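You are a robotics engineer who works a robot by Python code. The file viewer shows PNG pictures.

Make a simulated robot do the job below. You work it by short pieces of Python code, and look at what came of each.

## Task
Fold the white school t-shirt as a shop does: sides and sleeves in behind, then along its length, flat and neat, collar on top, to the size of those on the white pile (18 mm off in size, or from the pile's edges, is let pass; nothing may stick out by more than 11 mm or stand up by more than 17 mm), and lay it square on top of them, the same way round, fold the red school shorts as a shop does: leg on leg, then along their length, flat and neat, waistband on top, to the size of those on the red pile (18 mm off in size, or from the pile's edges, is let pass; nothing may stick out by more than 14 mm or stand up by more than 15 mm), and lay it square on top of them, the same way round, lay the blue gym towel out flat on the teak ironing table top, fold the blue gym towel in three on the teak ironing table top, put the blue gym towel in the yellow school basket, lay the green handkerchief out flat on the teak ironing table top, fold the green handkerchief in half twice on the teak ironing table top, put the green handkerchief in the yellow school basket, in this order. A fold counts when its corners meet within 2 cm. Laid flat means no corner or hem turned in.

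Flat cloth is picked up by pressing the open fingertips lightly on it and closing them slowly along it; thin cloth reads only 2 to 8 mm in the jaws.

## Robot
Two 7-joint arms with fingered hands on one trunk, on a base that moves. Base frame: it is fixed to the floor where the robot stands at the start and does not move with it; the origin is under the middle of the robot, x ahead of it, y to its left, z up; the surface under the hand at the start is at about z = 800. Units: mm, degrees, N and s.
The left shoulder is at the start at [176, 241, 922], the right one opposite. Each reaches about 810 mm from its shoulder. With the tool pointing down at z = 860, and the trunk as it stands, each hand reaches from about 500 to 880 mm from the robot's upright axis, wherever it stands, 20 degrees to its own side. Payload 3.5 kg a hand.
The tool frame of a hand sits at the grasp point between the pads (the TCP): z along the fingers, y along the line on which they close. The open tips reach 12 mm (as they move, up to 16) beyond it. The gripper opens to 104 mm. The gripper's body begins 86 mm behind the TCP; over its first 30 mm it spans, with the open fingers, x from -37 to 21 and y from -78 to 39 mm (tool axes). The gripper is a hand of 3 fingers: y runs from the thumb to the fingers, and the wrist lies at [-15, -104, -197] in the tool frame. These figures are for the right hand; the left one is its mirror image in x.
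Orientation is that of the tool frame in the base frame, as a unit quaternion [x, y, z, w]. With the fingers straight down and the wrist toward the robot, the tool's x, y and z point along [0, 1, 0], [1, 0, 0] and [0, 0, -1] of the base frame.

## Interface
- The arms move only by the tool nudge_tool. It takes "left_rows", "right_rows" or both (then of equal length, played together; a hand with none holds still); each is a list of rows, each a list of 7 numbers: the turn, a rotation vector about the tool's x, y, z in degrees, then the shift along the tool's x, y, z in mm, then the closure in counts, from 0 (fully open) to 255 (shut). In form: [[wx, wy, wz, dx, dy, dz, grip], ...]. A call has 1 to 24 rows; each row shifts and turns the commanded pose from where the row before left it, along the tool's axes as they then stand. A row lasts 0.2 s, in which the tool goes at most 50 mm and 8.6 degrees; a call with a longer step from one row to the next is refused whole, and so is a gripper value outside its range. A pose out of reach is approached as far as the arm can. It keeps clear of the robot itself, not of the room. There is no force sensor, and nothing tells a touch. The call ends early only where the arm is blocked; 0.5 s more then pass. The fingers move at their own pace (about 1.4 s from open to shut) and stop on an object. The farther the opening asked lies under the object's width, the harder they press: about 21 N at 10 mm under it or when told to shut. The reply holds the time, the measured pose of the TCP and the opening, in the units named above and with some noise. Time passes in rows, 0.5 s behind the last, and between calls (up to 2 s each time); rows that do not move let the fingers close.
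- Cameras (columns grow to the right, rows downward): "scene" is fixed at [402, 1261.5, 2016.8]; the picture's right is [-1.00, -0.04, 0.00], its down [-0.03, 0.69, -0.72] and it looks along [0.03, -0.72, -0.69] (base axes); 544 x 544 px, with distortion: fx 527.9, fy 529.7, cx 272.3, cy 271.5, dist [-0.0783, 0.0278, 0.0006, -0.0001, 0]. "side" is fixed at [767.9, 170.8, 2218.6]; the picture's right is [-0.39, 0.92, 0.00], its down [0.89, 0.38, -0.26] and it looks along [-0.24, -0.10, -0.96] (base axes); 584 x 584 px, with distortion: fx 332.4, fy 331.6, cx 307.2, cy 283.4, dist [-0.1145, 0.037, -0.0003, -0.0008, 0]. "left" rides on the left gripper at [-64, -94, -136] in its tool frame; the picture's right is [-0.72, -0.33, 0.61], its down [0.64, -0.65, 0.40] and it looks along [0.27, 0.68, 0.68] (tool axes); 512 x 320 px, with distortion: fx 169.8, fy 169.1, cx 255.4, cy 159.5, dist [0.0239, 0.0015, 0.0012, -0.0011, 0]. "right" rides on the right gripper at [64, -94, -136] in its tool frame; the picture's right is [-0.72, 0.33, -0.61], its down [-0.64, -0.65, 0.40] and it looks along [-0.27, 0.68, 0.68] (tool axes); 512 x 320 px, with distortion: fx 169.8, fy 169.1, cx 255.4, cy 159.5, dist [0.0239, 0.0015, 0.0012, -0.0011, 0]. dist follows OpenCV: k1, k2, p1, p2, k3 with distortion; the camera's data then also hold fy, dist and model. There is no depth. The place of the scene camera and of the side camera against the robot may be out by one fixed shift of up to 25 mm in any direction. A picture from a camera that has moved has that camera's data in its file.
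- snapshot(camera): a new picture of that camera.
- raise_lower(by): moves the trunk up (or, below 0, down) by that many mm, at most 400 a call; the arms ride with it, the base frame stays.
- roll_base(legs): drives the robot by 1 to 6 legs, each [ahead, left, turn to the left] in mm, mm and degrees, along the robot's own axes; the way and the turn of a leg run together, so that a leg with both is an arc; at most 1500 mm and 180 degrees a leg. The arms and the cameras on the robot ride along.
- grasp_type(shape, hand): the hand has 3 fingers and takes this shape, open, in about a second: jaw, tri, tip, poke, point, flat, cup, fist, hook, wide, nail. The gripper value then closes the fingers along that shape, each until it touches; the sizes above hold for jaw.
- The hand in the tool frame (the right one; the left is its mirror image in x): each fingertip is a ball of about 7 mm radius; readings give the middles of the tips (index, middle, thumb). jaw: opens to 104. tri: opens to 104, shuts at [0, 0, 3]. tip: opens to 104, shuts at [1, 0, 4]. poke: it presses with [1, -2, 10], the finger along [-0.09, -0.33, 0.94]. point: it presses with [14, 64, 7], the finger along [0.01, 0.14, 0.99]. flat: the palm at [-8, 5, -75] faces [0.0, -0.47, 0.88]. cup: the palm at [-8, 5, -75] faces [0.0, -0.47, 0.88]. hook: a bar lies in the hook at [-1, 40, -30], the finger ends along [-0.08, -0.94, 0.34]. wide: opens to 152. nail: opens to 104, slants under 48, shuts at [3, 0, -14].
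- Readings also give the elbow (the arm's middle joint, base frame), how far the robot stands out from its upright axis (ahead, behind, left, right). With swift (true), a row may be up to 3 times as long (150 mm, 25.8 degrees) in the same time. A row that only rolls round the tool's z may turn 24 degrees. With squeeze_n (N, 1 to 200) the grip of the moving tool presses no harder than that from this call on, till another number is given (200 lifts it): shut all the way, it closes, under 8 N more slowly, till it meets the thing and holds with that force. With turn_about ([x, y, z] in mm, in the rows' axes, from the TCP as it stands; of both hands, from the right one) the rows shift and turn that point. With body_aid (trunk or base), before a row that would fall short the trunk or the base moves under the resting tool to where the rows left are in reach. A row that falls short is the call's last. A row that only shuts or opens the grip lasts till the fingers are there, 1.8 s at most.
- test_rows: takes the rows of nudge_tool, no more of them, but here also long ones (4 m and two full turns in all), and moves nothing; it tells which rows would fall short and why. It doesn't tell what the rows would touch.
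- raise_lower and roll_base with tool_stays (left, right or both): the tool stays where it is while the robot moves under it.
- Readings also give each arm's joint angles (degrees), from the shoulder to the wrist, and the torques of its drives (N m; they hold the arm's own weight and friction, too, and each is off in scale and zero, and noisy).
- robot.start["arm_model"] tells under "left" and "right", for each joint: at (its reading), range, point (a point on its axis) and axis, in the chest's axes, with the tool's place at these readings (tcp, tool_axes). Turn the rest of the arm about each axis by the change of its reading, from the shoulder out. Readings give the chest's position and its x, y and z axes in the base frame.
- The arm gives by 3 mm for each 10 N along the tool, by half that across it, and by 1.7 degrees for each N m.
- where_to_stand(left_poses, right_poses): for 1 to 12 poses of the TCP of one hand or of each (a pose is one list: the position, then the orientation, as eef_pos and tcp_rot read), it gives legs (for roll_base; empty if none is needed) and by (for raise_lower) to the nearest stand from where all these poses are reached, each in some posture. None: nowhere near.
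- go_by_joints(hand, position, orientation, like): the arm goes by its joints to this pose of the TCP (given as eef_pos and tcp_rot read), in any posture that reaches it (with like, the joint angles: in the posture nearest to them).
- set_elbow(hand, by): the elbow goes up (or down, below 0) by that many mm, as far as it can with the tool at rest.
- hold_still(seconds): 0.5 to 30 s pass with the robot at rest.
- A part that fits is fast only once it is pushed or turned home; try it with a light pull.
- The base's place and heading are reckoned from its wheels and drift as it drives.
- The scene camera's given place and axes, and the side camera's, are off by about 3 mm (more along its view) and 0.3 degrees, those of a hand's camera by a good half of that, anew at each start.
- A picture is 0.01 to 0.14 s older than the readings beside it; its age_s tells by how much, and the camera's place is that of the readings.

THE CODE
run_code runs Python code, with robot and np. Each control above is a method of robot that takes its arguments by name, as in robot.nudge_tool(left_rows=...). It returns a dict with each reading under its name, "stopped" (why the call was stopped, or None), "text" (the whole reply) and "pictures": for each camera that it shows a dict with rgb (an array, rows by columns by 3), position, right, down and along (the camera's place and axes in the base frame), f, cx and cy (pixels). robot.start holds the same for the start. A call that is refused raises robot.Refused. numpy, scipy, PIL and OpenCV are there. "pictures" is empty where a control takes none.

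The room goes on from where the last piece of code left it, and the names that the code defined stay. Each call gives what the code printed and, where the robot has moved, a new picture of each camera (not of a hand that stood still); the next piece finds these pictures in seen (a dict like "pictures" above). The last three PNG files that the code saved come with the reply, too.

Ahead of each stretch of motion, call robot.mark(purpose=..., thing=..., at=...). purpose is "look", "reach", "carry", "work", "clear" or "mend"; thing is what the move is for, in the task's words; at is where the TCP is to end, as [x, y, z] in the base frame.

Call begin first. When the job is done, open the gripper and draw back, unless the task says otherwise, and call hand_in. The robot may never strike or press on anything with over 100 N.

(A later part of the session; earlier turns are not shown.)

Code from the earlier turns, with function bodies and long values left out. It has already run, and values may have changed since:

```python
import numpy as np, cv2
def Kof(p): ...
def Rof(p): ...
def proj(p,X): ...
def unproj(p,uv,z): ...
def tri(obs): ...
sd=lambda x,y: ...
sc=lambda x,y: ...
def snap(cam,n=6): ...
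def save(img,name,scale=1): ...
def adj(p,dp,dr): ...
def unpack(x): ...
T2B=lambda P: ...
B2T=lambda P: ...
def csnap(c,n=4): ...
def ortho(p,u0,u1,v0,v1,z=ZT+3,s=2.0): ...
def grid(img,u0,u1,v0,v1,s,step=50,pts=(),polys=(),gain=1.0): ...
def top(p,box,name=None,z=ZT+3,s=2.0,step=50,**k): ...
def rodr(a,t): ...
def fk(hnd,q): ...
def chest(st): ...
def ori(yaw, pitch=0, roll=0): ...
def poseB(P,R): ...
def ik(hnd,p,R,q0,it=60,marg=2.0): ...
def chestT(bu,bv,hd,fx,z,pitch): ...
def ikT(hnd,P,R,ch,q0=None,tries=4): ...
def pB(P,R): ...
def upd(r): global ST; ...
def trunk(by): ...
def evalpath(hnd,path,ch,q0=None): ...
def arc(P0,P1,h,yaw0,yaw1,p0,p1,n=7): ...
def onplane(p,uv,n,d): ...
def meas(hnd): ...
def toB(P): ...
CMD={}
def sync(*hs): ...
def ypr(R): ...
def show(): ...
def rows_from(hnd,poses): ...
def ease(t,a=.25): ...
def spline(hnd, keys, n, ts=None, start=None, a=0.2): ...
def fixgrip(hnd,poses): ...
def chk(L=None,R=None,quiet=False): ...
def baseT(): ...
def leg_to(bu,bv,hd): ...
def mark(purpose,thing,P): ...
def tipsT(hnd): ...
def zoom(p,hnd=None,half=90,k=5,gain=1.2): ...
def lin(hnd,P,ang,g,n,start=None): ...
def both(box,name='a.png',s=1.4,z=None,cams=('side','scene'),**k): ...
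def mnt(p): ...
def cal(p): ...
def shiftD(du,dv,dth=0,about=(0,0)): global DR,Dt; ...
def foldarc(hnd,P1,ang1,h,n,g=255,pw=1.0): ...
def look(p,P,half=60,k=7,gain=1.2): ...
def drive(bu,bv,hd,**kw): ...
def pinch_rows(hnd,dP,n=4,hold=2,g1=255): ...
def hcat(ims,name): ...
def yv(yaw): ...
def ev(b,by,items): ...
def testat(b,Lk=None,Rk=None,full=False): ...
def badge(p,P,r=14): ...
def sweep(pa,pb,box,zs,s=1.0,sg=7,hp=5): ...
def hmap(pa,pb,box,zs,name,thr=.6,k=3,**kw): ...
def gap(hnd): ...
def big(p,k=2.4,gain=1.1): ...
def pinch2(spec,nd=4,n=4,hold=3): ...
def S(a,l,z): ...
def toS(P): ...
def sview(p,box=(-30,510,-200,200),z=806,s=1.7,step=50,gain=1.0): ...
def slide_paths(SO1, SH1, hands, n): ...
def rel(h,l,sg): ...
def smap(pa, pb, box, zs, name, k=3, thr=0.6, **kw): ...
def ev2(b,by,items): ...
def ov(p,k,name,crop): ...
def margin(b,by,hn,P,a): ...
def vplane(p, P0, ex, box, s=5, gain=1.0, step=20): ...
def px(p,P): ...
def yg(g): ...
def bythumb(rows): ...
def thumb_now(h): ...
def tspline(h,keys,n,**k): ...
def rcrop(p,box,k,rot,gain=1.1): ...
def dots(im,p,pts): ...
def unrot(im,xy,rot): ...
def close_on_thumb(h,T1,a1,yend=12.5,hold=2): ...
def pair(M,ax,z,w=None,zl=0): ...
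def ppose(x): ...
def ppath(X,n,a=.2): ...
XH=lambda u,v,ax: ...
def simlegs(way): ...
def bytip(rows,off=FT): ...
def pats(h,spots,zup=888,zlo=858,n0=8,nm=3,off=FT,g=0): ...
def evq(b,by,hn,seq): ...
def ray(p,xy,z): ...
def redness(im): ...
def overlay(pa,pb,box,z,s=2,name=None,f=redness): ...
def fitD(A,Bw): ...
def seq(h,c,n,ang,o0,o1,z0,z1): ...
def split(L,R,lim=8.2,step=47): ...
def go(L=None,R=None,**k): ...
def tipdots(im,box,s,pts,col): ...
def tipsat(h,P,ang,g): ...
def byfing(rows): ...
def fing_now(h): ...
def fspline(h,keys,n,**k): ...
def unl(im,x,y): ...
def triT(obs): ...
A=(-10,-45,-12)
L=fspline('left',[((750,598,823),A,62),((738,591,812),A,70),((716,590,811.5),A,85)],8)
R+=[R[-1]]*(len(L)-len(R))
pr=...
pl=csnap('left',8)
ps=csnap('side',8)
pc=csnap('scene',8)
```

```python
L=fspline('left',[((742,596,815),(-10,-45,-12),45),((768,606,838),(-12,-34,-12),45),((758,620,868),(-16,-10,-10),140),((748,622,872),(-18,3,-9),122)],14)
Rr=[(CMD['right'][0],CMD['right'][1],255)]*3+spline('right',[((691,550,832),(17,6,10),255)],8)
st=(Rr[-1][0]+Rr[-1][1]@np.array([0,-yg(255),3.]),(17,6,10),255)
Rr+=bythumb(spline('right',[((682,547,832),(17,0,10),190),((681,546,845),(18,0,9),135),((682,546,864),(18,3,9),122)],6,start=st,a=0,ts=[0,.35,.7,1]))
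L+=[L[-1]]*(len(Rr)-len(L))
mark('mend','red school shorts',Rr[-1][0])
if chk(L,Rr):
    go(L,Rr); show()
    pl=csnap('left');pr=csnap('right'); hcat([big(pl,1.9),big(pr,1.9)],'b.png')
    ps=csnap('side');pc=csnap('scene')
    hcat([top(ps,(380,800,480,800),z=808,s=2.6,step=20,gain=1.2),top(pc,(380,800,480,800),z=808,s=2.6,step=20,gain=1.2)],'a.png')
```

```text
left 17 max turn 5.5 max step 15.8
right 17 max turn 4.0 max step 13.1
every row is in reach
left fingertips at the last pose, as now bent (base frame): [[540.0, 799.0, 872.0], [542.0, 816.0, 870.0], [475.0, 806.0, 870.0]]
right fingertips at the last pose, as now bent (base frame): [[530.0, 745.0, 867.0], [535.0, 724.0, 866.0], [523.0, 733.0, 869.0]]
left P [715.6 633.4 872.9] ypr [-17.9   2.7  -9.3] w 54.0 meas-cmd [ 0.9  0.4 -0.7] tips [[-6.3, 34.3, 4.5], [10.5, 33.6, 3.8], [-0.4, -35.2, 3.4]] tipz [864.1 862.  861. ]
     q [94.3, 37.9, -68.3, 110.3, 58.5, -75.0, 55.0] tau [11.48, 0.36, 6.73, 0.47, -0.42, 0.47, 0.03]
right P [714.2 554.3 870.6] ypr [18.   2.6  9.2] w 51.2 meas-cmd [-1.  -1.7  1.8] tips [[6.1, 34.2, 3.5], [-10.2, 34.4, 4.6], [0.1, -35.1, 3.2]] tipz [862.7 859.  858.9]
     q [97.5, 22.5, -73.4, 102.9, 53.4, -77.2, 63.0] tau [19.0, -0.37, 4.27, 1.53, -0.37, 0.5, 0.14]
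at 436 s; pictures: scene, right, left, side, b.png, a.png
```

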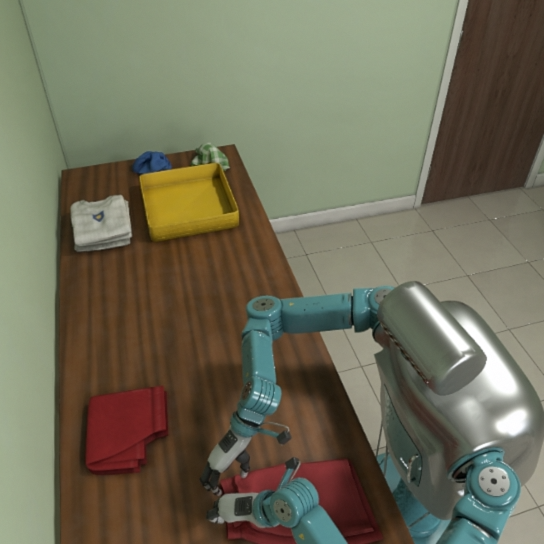

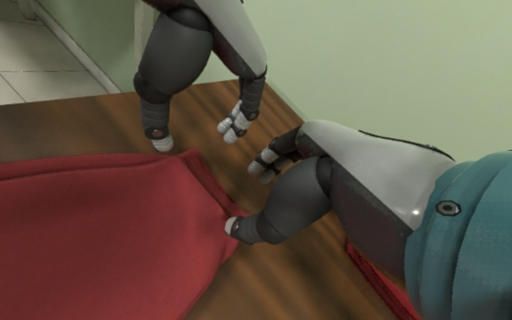

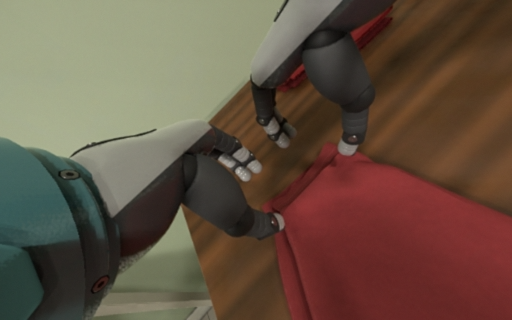

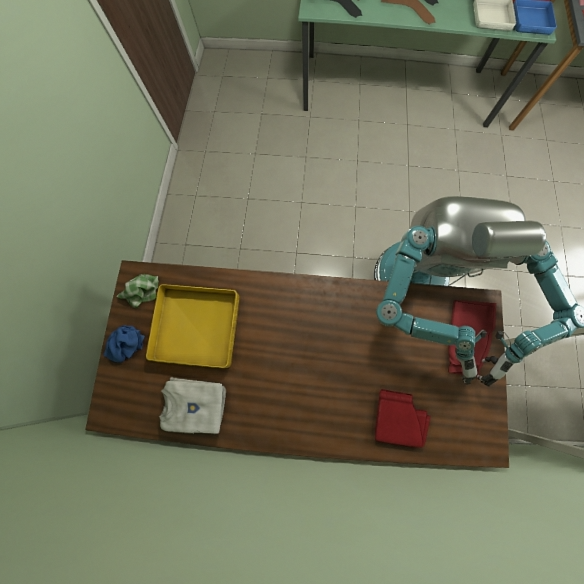

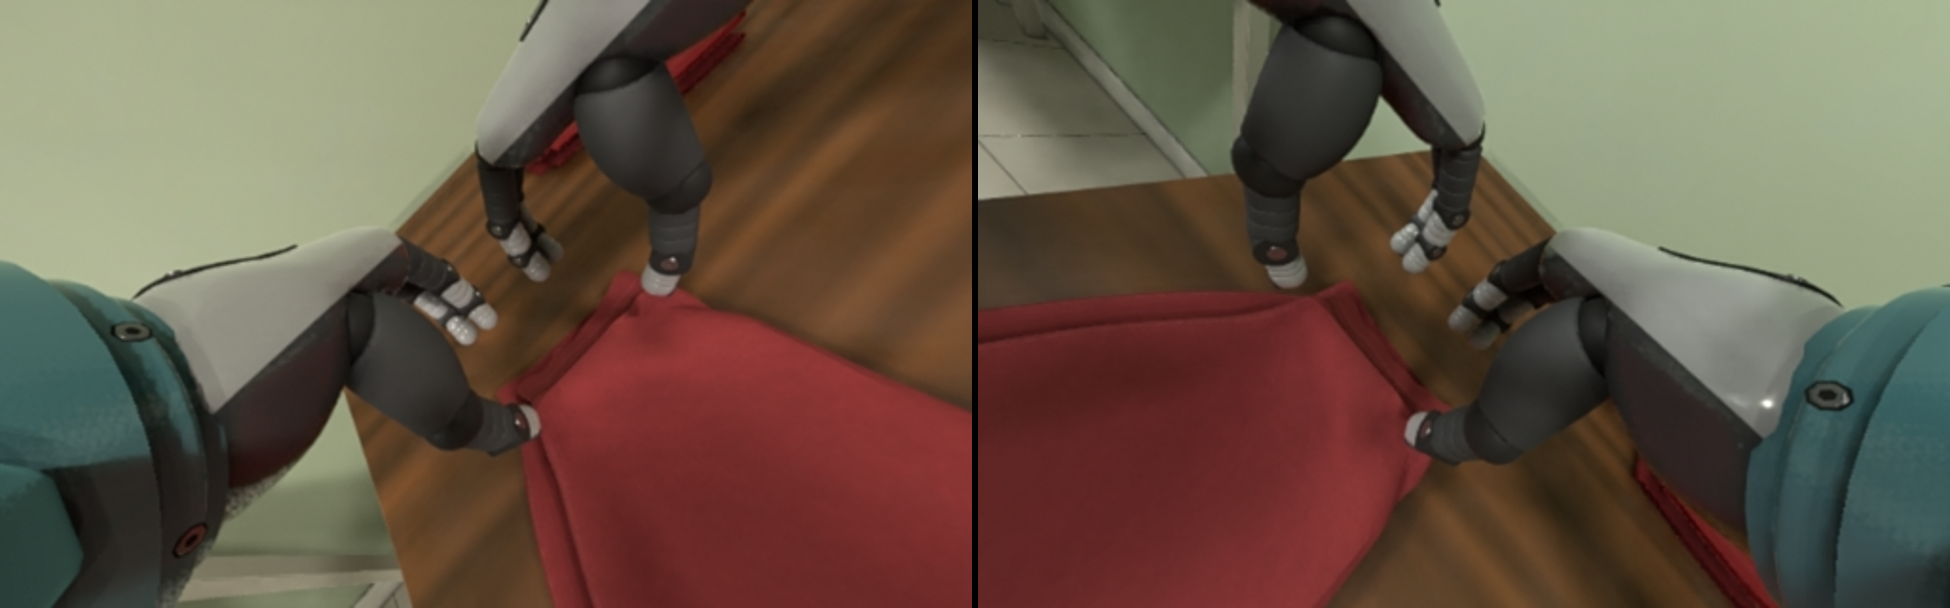

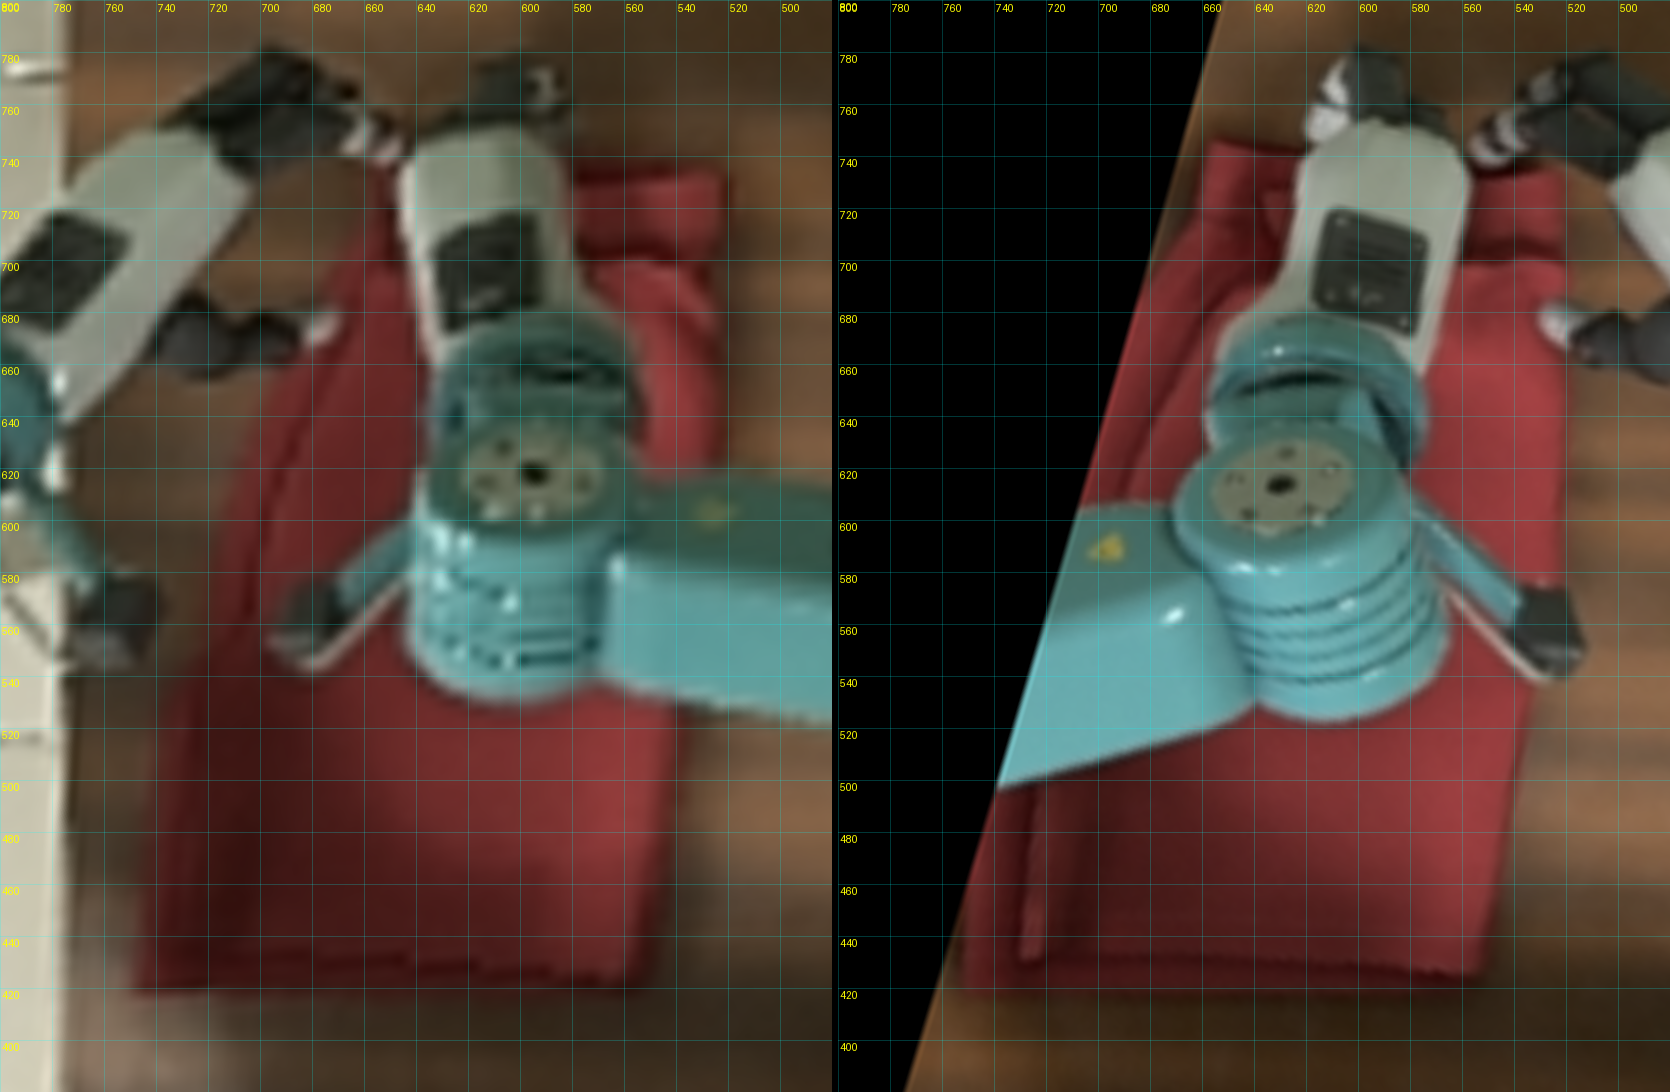

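```python
box=(620,780,490,700)
hcat([top(p,box,z=808,s=4.5,step=20,gain=1.35) for p in(pl,pr)],'a.png')
hmap(pl,pr,(560,770,500,720),np.arange(798,850,1.),'b.png',k=4)
```

```text
at 436 s; pictures: a.png, b.png
```

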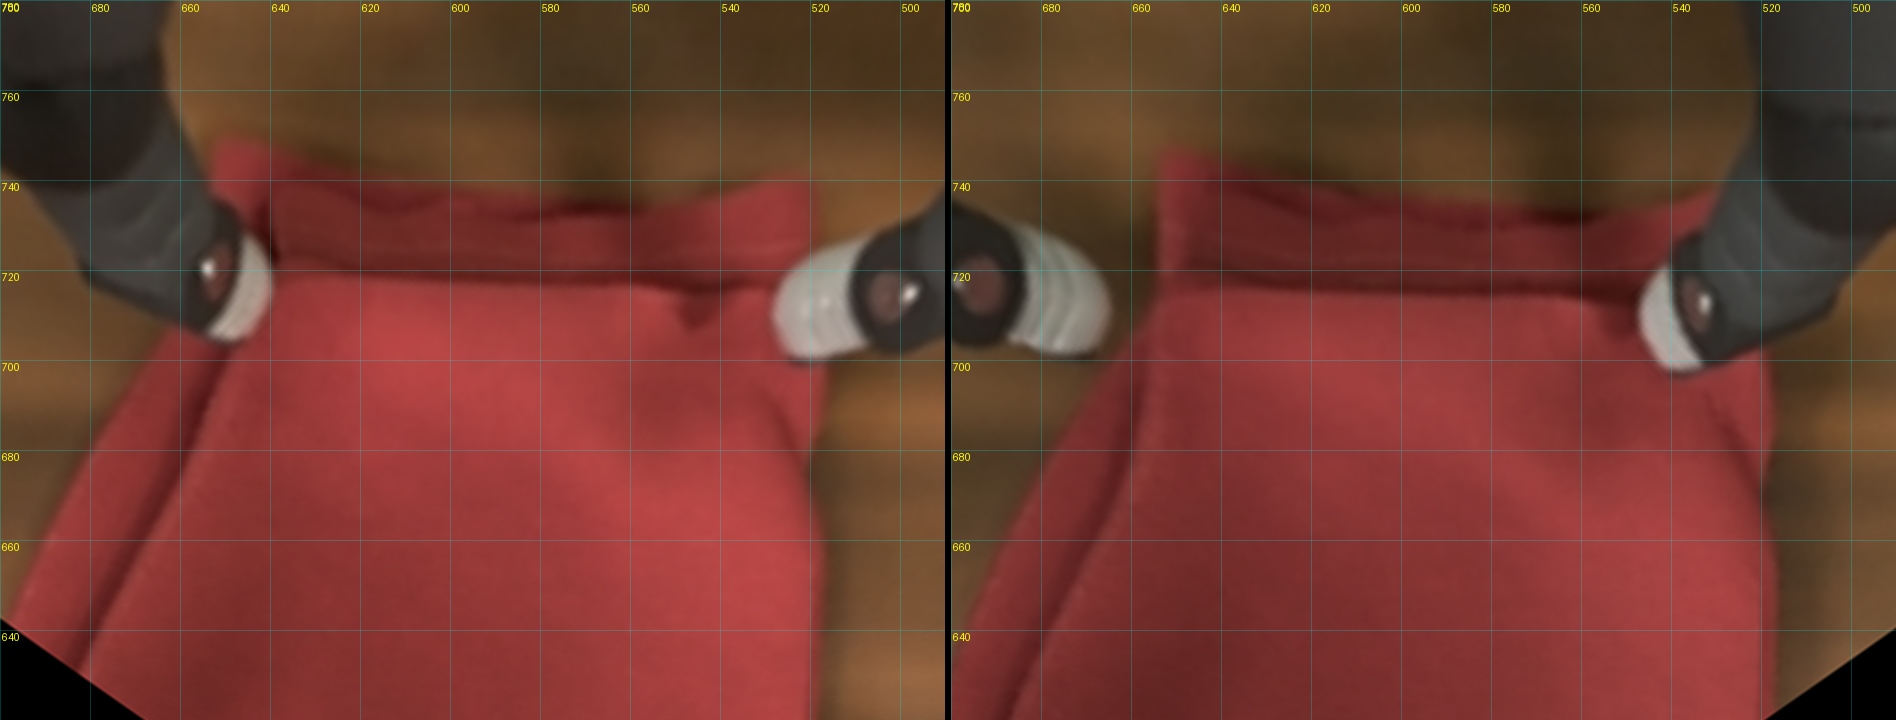

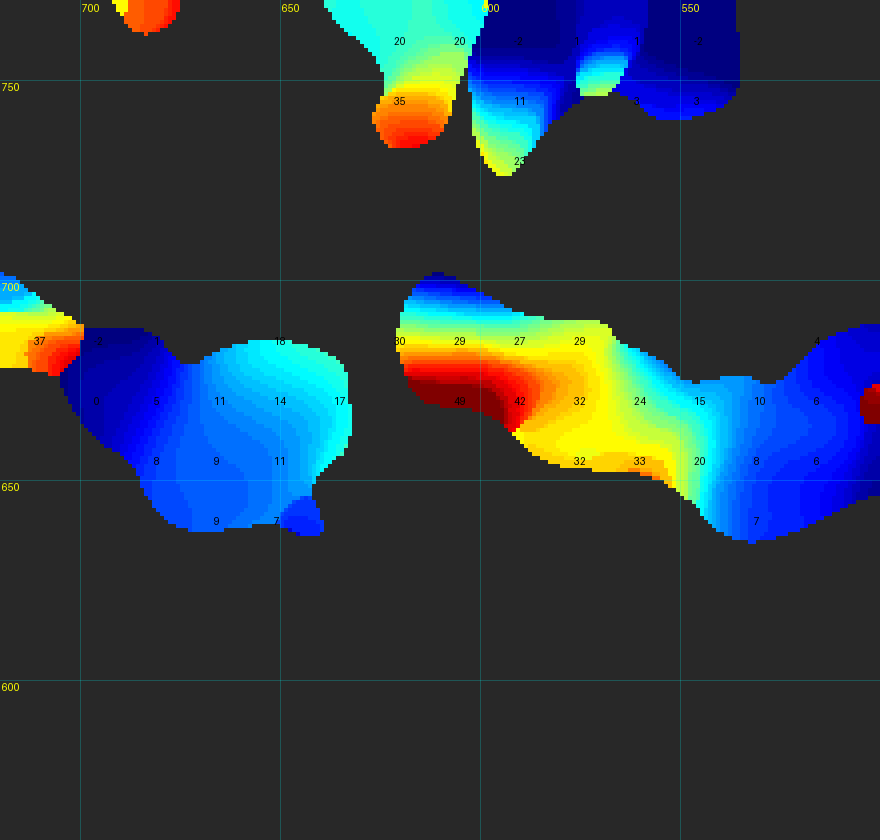

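```python
def push_pinch(h,Tth,yaw,roll,p0=-1.5,p1=14,g0=122,yend=7.5,nd=5,n=7,hold=3):
    Tth=np.array(Tth,float); R0=ori(yaw,p0,roll); P0=Tth-R0@np.array([0,-yg(g0)-.8,3.3])
    rows=spline(h,[(P0,(yaw,p0,roll),g0)],nd); rows+=[rows[-1]]
    for i in range(1,n+1+hold):
        t=min(1,i/n); R_=ori(yaw,p0+(p1-p0)*t**1.5,roll); y=(yg(g0)+.8)*(1-t)+yend*t
        rows.append((Tth-R_@np.array([0,-y,3.3-2*t]),R_,g0+(255-g0)*min(1,(i-1)/n)))
    return rows
L=push_pinch('left',(685,636,806.8),-18,-9); R=push_pinch('right',(678,535,806.3),18,9)
print(np.round(tipsat('left',L[5][0],(-18,-1.5,-9),122),1),np.round(tipsat('right',R[5][0],(18,-1.5,9),122),1),L[-1][0],R[-1][0])
mark('reach','red school shorts',R[-1][0])
if chk(L,R):
    go(L,R); show(); print(gap('left'),gap('right'))
    pl=csnap('left');pr=csnap('right'); hcat([big(pl,1.9),big(pr,1.9)],'b.png')
    PLm=meas('left')[0];PRm=meas('right')[0]
    hcat([look(pl,(PLm+PRm)/2,64,7,1.4),look(pr,(PLm+PRm)/2,64,7,1.4)],'a.png')
```

```text
[[750.2 608.2 805.2]
 [755.4 624.1 802.6]
 [685.1 636.  807.1]] [[743.2 562.8 804.7]
 [748.4 546.9 802.1]
 [678.1 535.  806.6]] [691.77062664 634.30601258 809.83793048] [684.77062664 536.69398742 809.33793048]
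left 16 max turn 3.2 max step 16.3
right 16 max turn 3.2 max step 15.3
every row is in reach
left fingertips at the last pose, as now bent (base frame): [[518.0, 795.0, 815.0], [518.0, 812.0, 813.0], [451.0, 801.0, 798.0]]
right fingertips at the last pose, as now bent (base frame): [[527.0, 727.0, 814.0], [537.0, 713.0, 812.0], [474.0, 687.0, 798.0]]
left P [693.1 632.1 813.1] ypr [-18.   14.2  -9.2] w 8.4 meas-cmd [ 1.4 -2.2  3.3] tips [[-7.3, 11.6, 4.3], [10.7, 8.6, 2.6], [-2.5, -3.5, -0.1]] tipz [806.  804.  805.7]
     q [81.6, 43.9, -72.4, 123.5, 33.0, -66.6, 67.4] tau [7.56, 4.34, 3.99, 0.04, -0.16, -0.89, -0.18]
right P [683.6 536.7 812.9] ypr [18.5 14.3  9.2] w 16.2 meas-cmd [-1.2  0.   3.6] tips [[4.5, 11.8, 2.0], [-11.6, 16.0, 3.1], [3.2, -3.1, -0.7]] tipz [807.6 805.  806.3]
     q [86.5, 30.9, -79.4, 119.8, 28.5, -72.6, 75.8] tau [12.13, 2.34, 1.52, 0.43, 0.12, -1.76, -0.18]
15.1 19.1
at 440 s; pictures: scene, right, left, side, b.png, a.png
```

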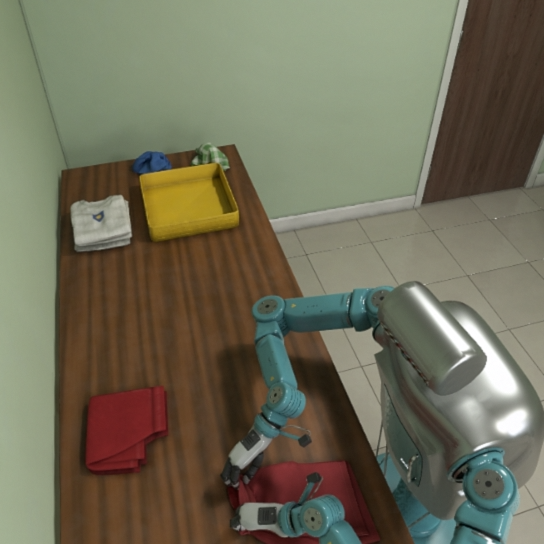

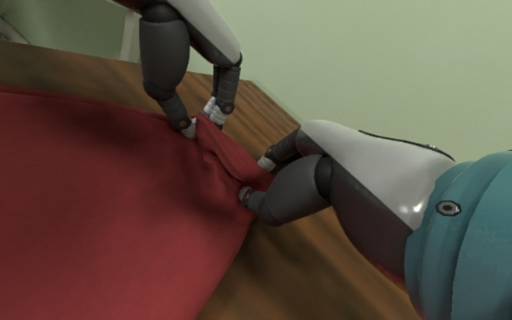

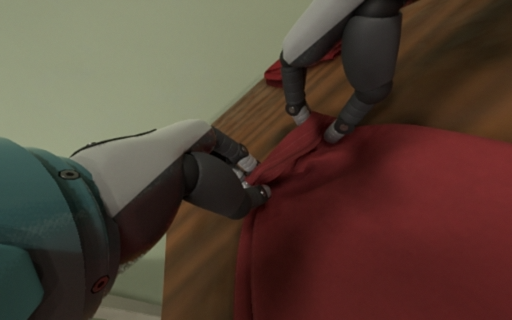

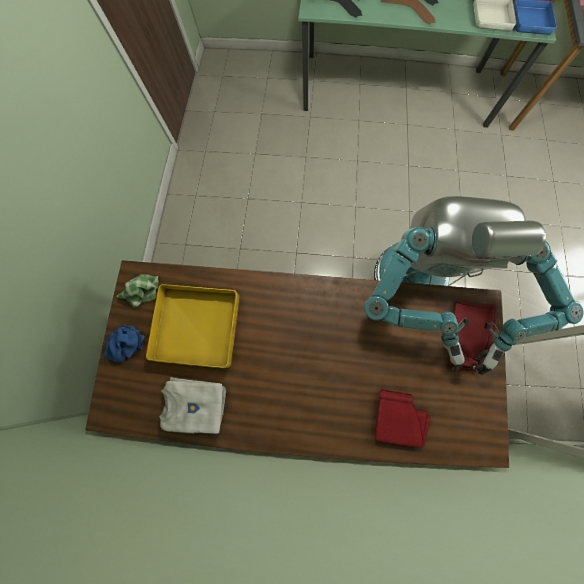

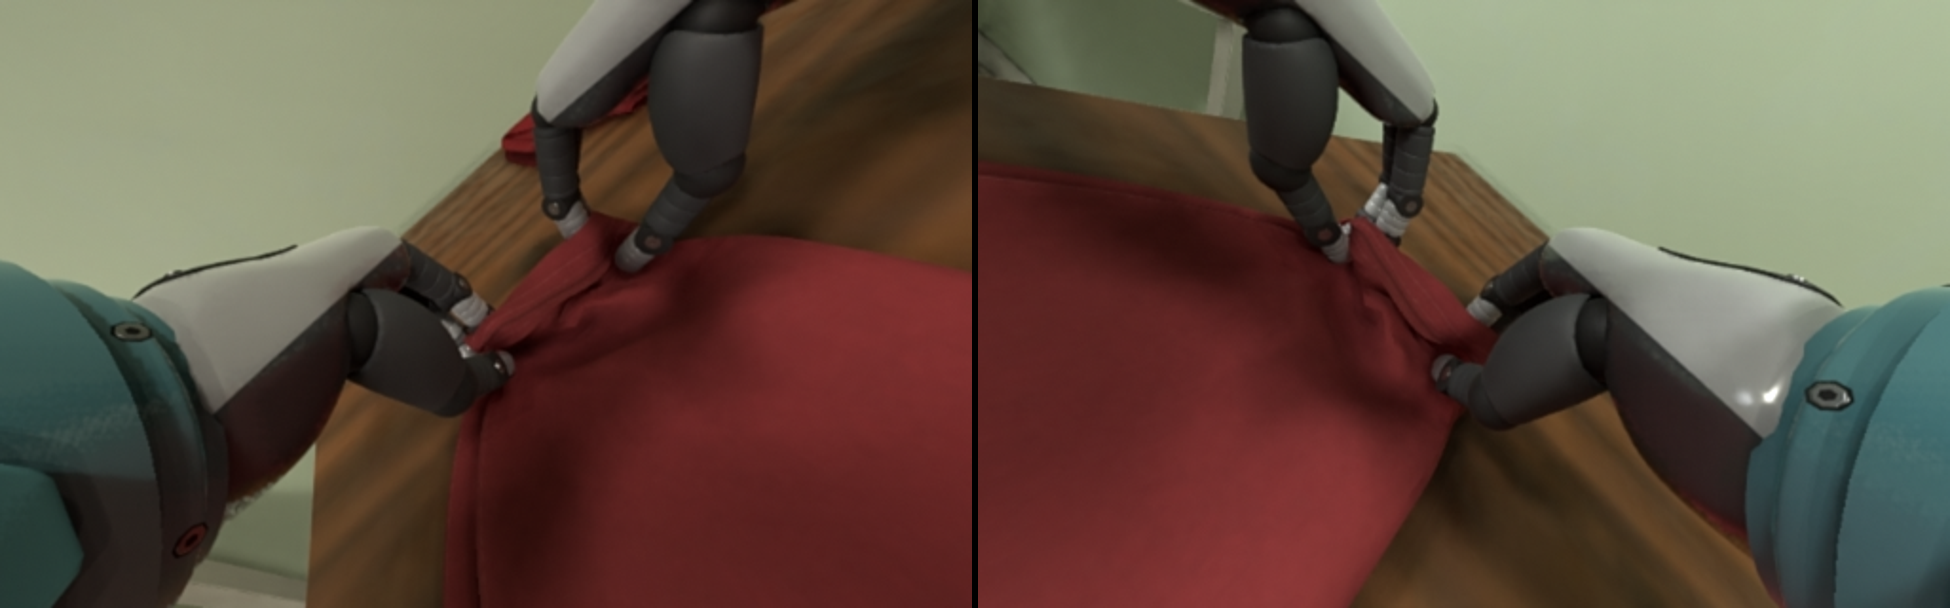

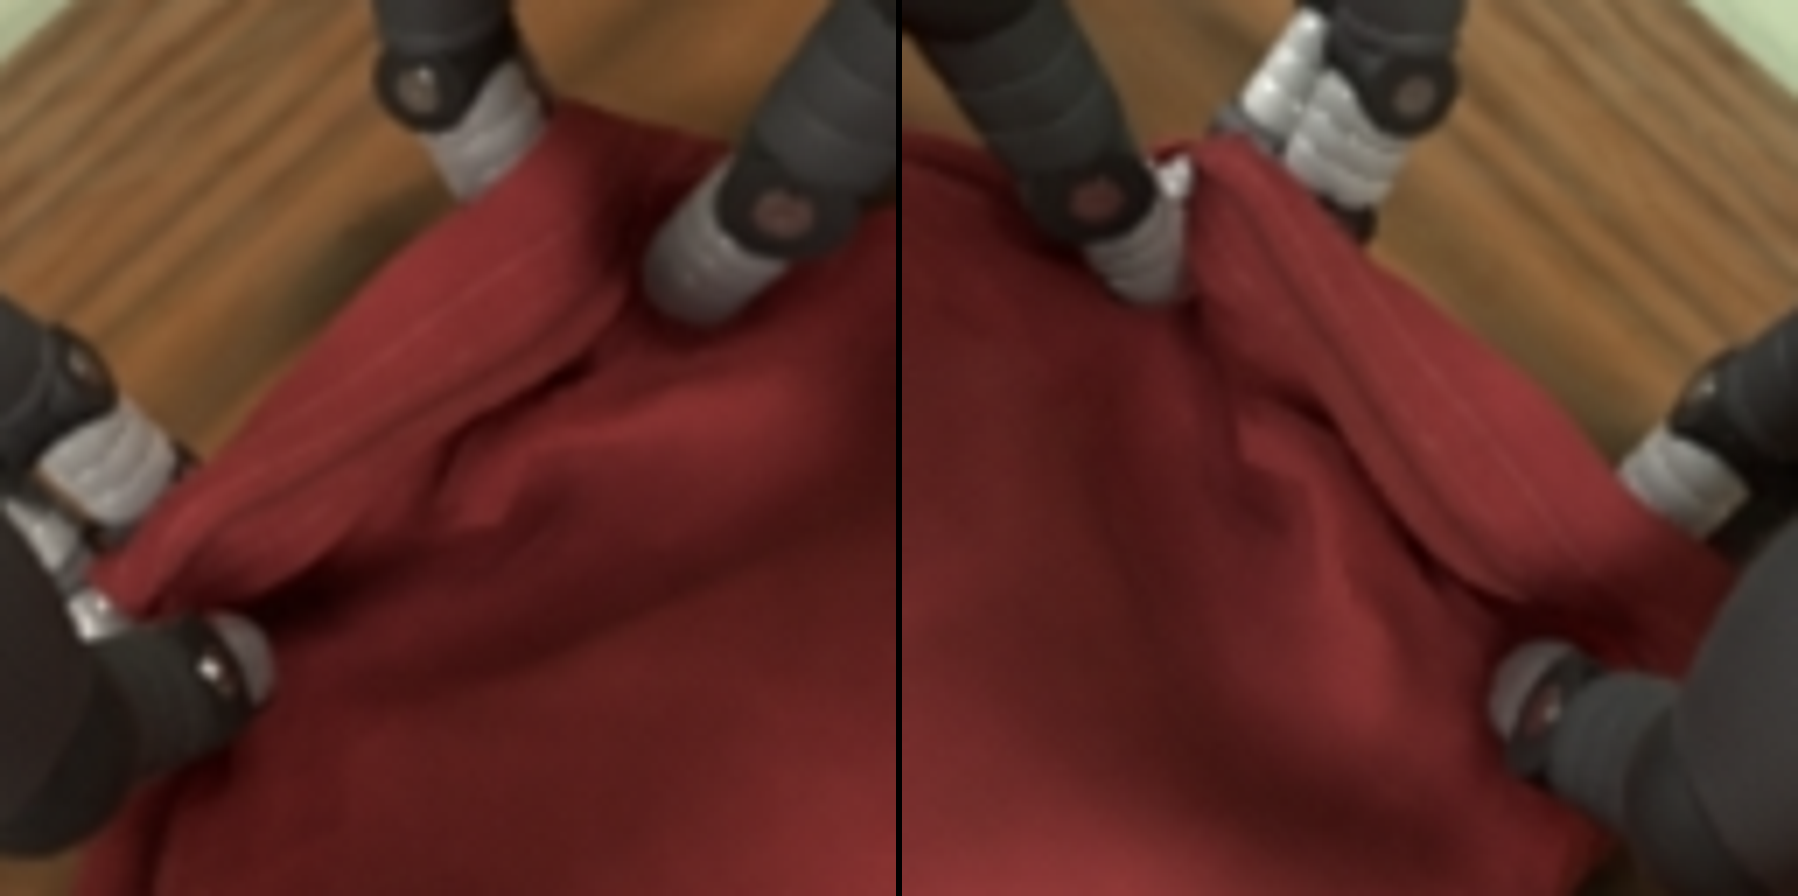

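```python
PL1=CMD['left'][0]+[-6,0,50];PR1=CMD['right'][0]+[-2,0,50]
mark('carry','red school shorts',PR1)
L=spline('left',[(PL1,(-18,14,-9),255)],6);R=spline('right',[(PR1,(18,14,9),255)],6)
if chk(L,R,True):
    go(L,R); show(); print(gap('left'),gap('right'))
    pl=csnap('left');pr=csnap('right'); hcat([big(pl,1.9),big(pr,1.9)],'b.png')
    ps=csnap('side');pc=csnap('scene')
    hcat([look(ps,(PL1+PR1)/2,45,10,1.3),look(pc,(PL1+PR1)/2,64,7,1.3)],'c.png')
```

```text
left P [687.7 632.3 859.6] ypr [-18.   13.8  -9. ] w 7.0 meas-cmd [ 1.9 -2.  -0.2] tips [[-9.1, 11.2, 3.7], [11.2, 7.3, 3.1], [-2.5, -3.5, -0.1]] tipz [853.1 849.6 852.3]
     q [86.7, 43.7, -68.6, 126.0, 40.6, -72.5, 66.4] tau [10.48, 3.12, 6.39, 0.09, -0.74, -0.02, -0.05]
right P [682.1 535.3 857.5] ypr [18.2 14.   9. ] w 7.9 meas-cmd [-0.7 -1.4 -1.8] tips [[6.8, 11.9, 3.8], [-9.9, 8.2, 2.4], [3.9, -3.0, 0.4]] tipz [850.8 848.6 850. ]
     q [91.1, 30.4, -75.1, 121.3, 35.8, -77.5, 74.0] tau [17.44, 0.11, 3.94, 0.99, -0.61, -0.37, 0.09]
14.7 14.9
at 442 s; pictures: scene, right, left, side, b.png, c.png
```

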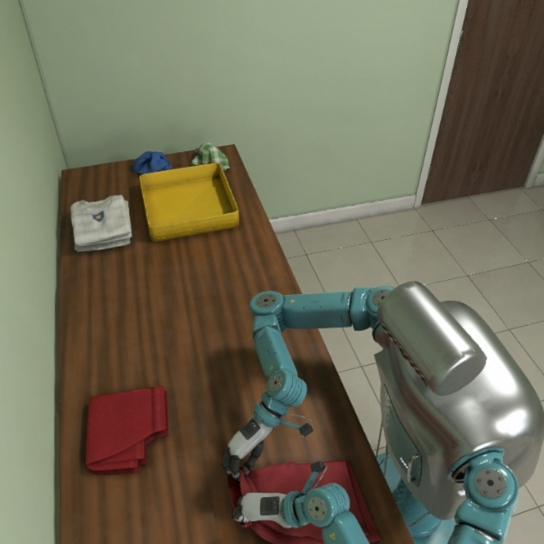

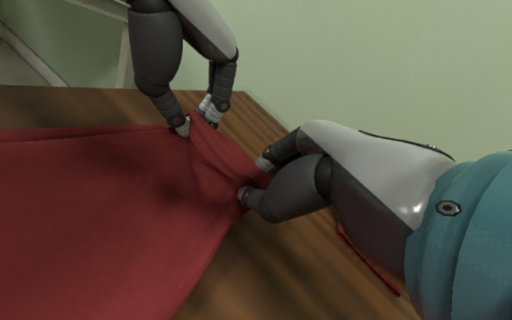

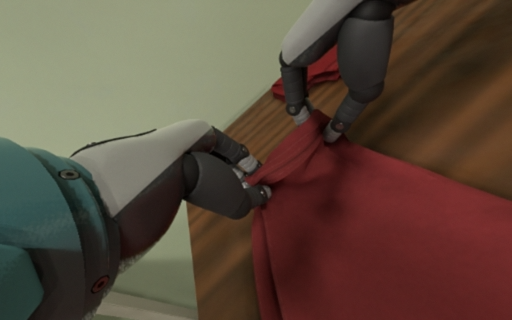

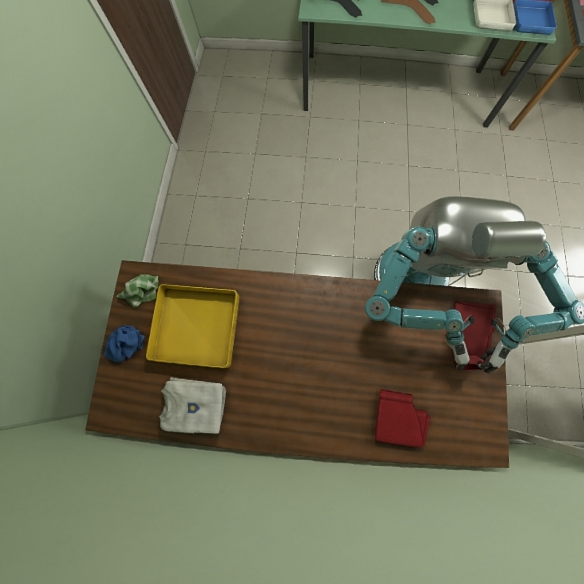

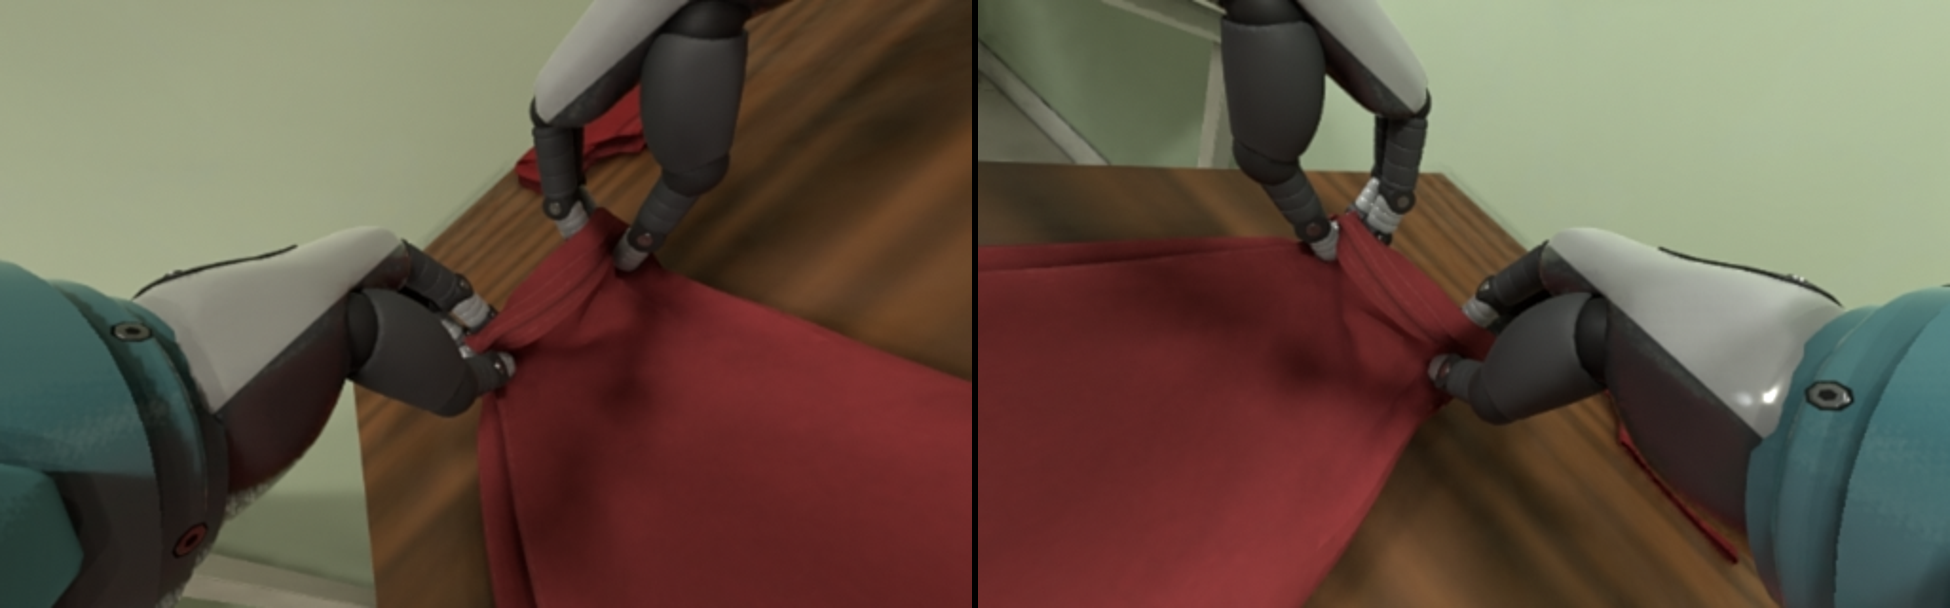

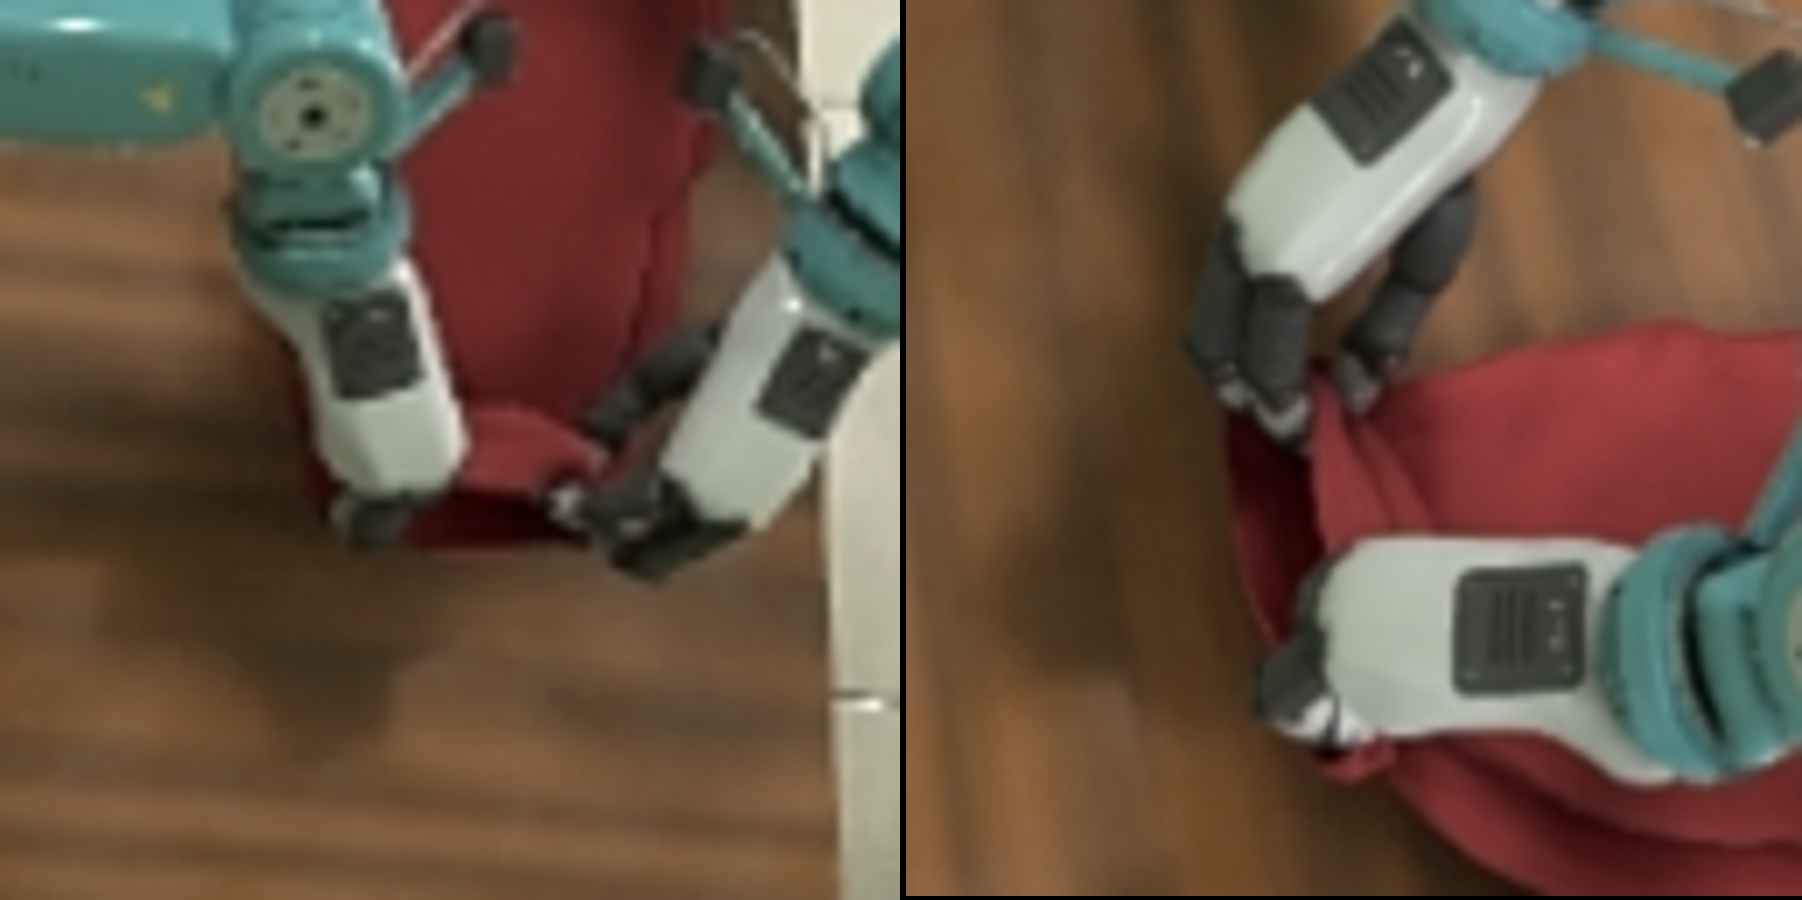

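```python
pl=csnap('left',8);pr=csnap('right',8);pc=csnap('scene',8);ps=csnap('side',8)
PLm=meas('left')[0];PRm=meas('right')[0]
hcat([look(pl,(PLm+PRm)/2,60,8,1.7),look(pr,(PLm+PRm)/2,60,8,1.7)],'a.png')
hcat([top(ps,(600,760,490,720),z=835,s=4,step=20,gain=1.6),top(pc,(600,760,490,720),z=835,s=4,step=20,gain=1.6)],'b.png')
```

```text
at 442 s; pictures: a.png, b.png
```

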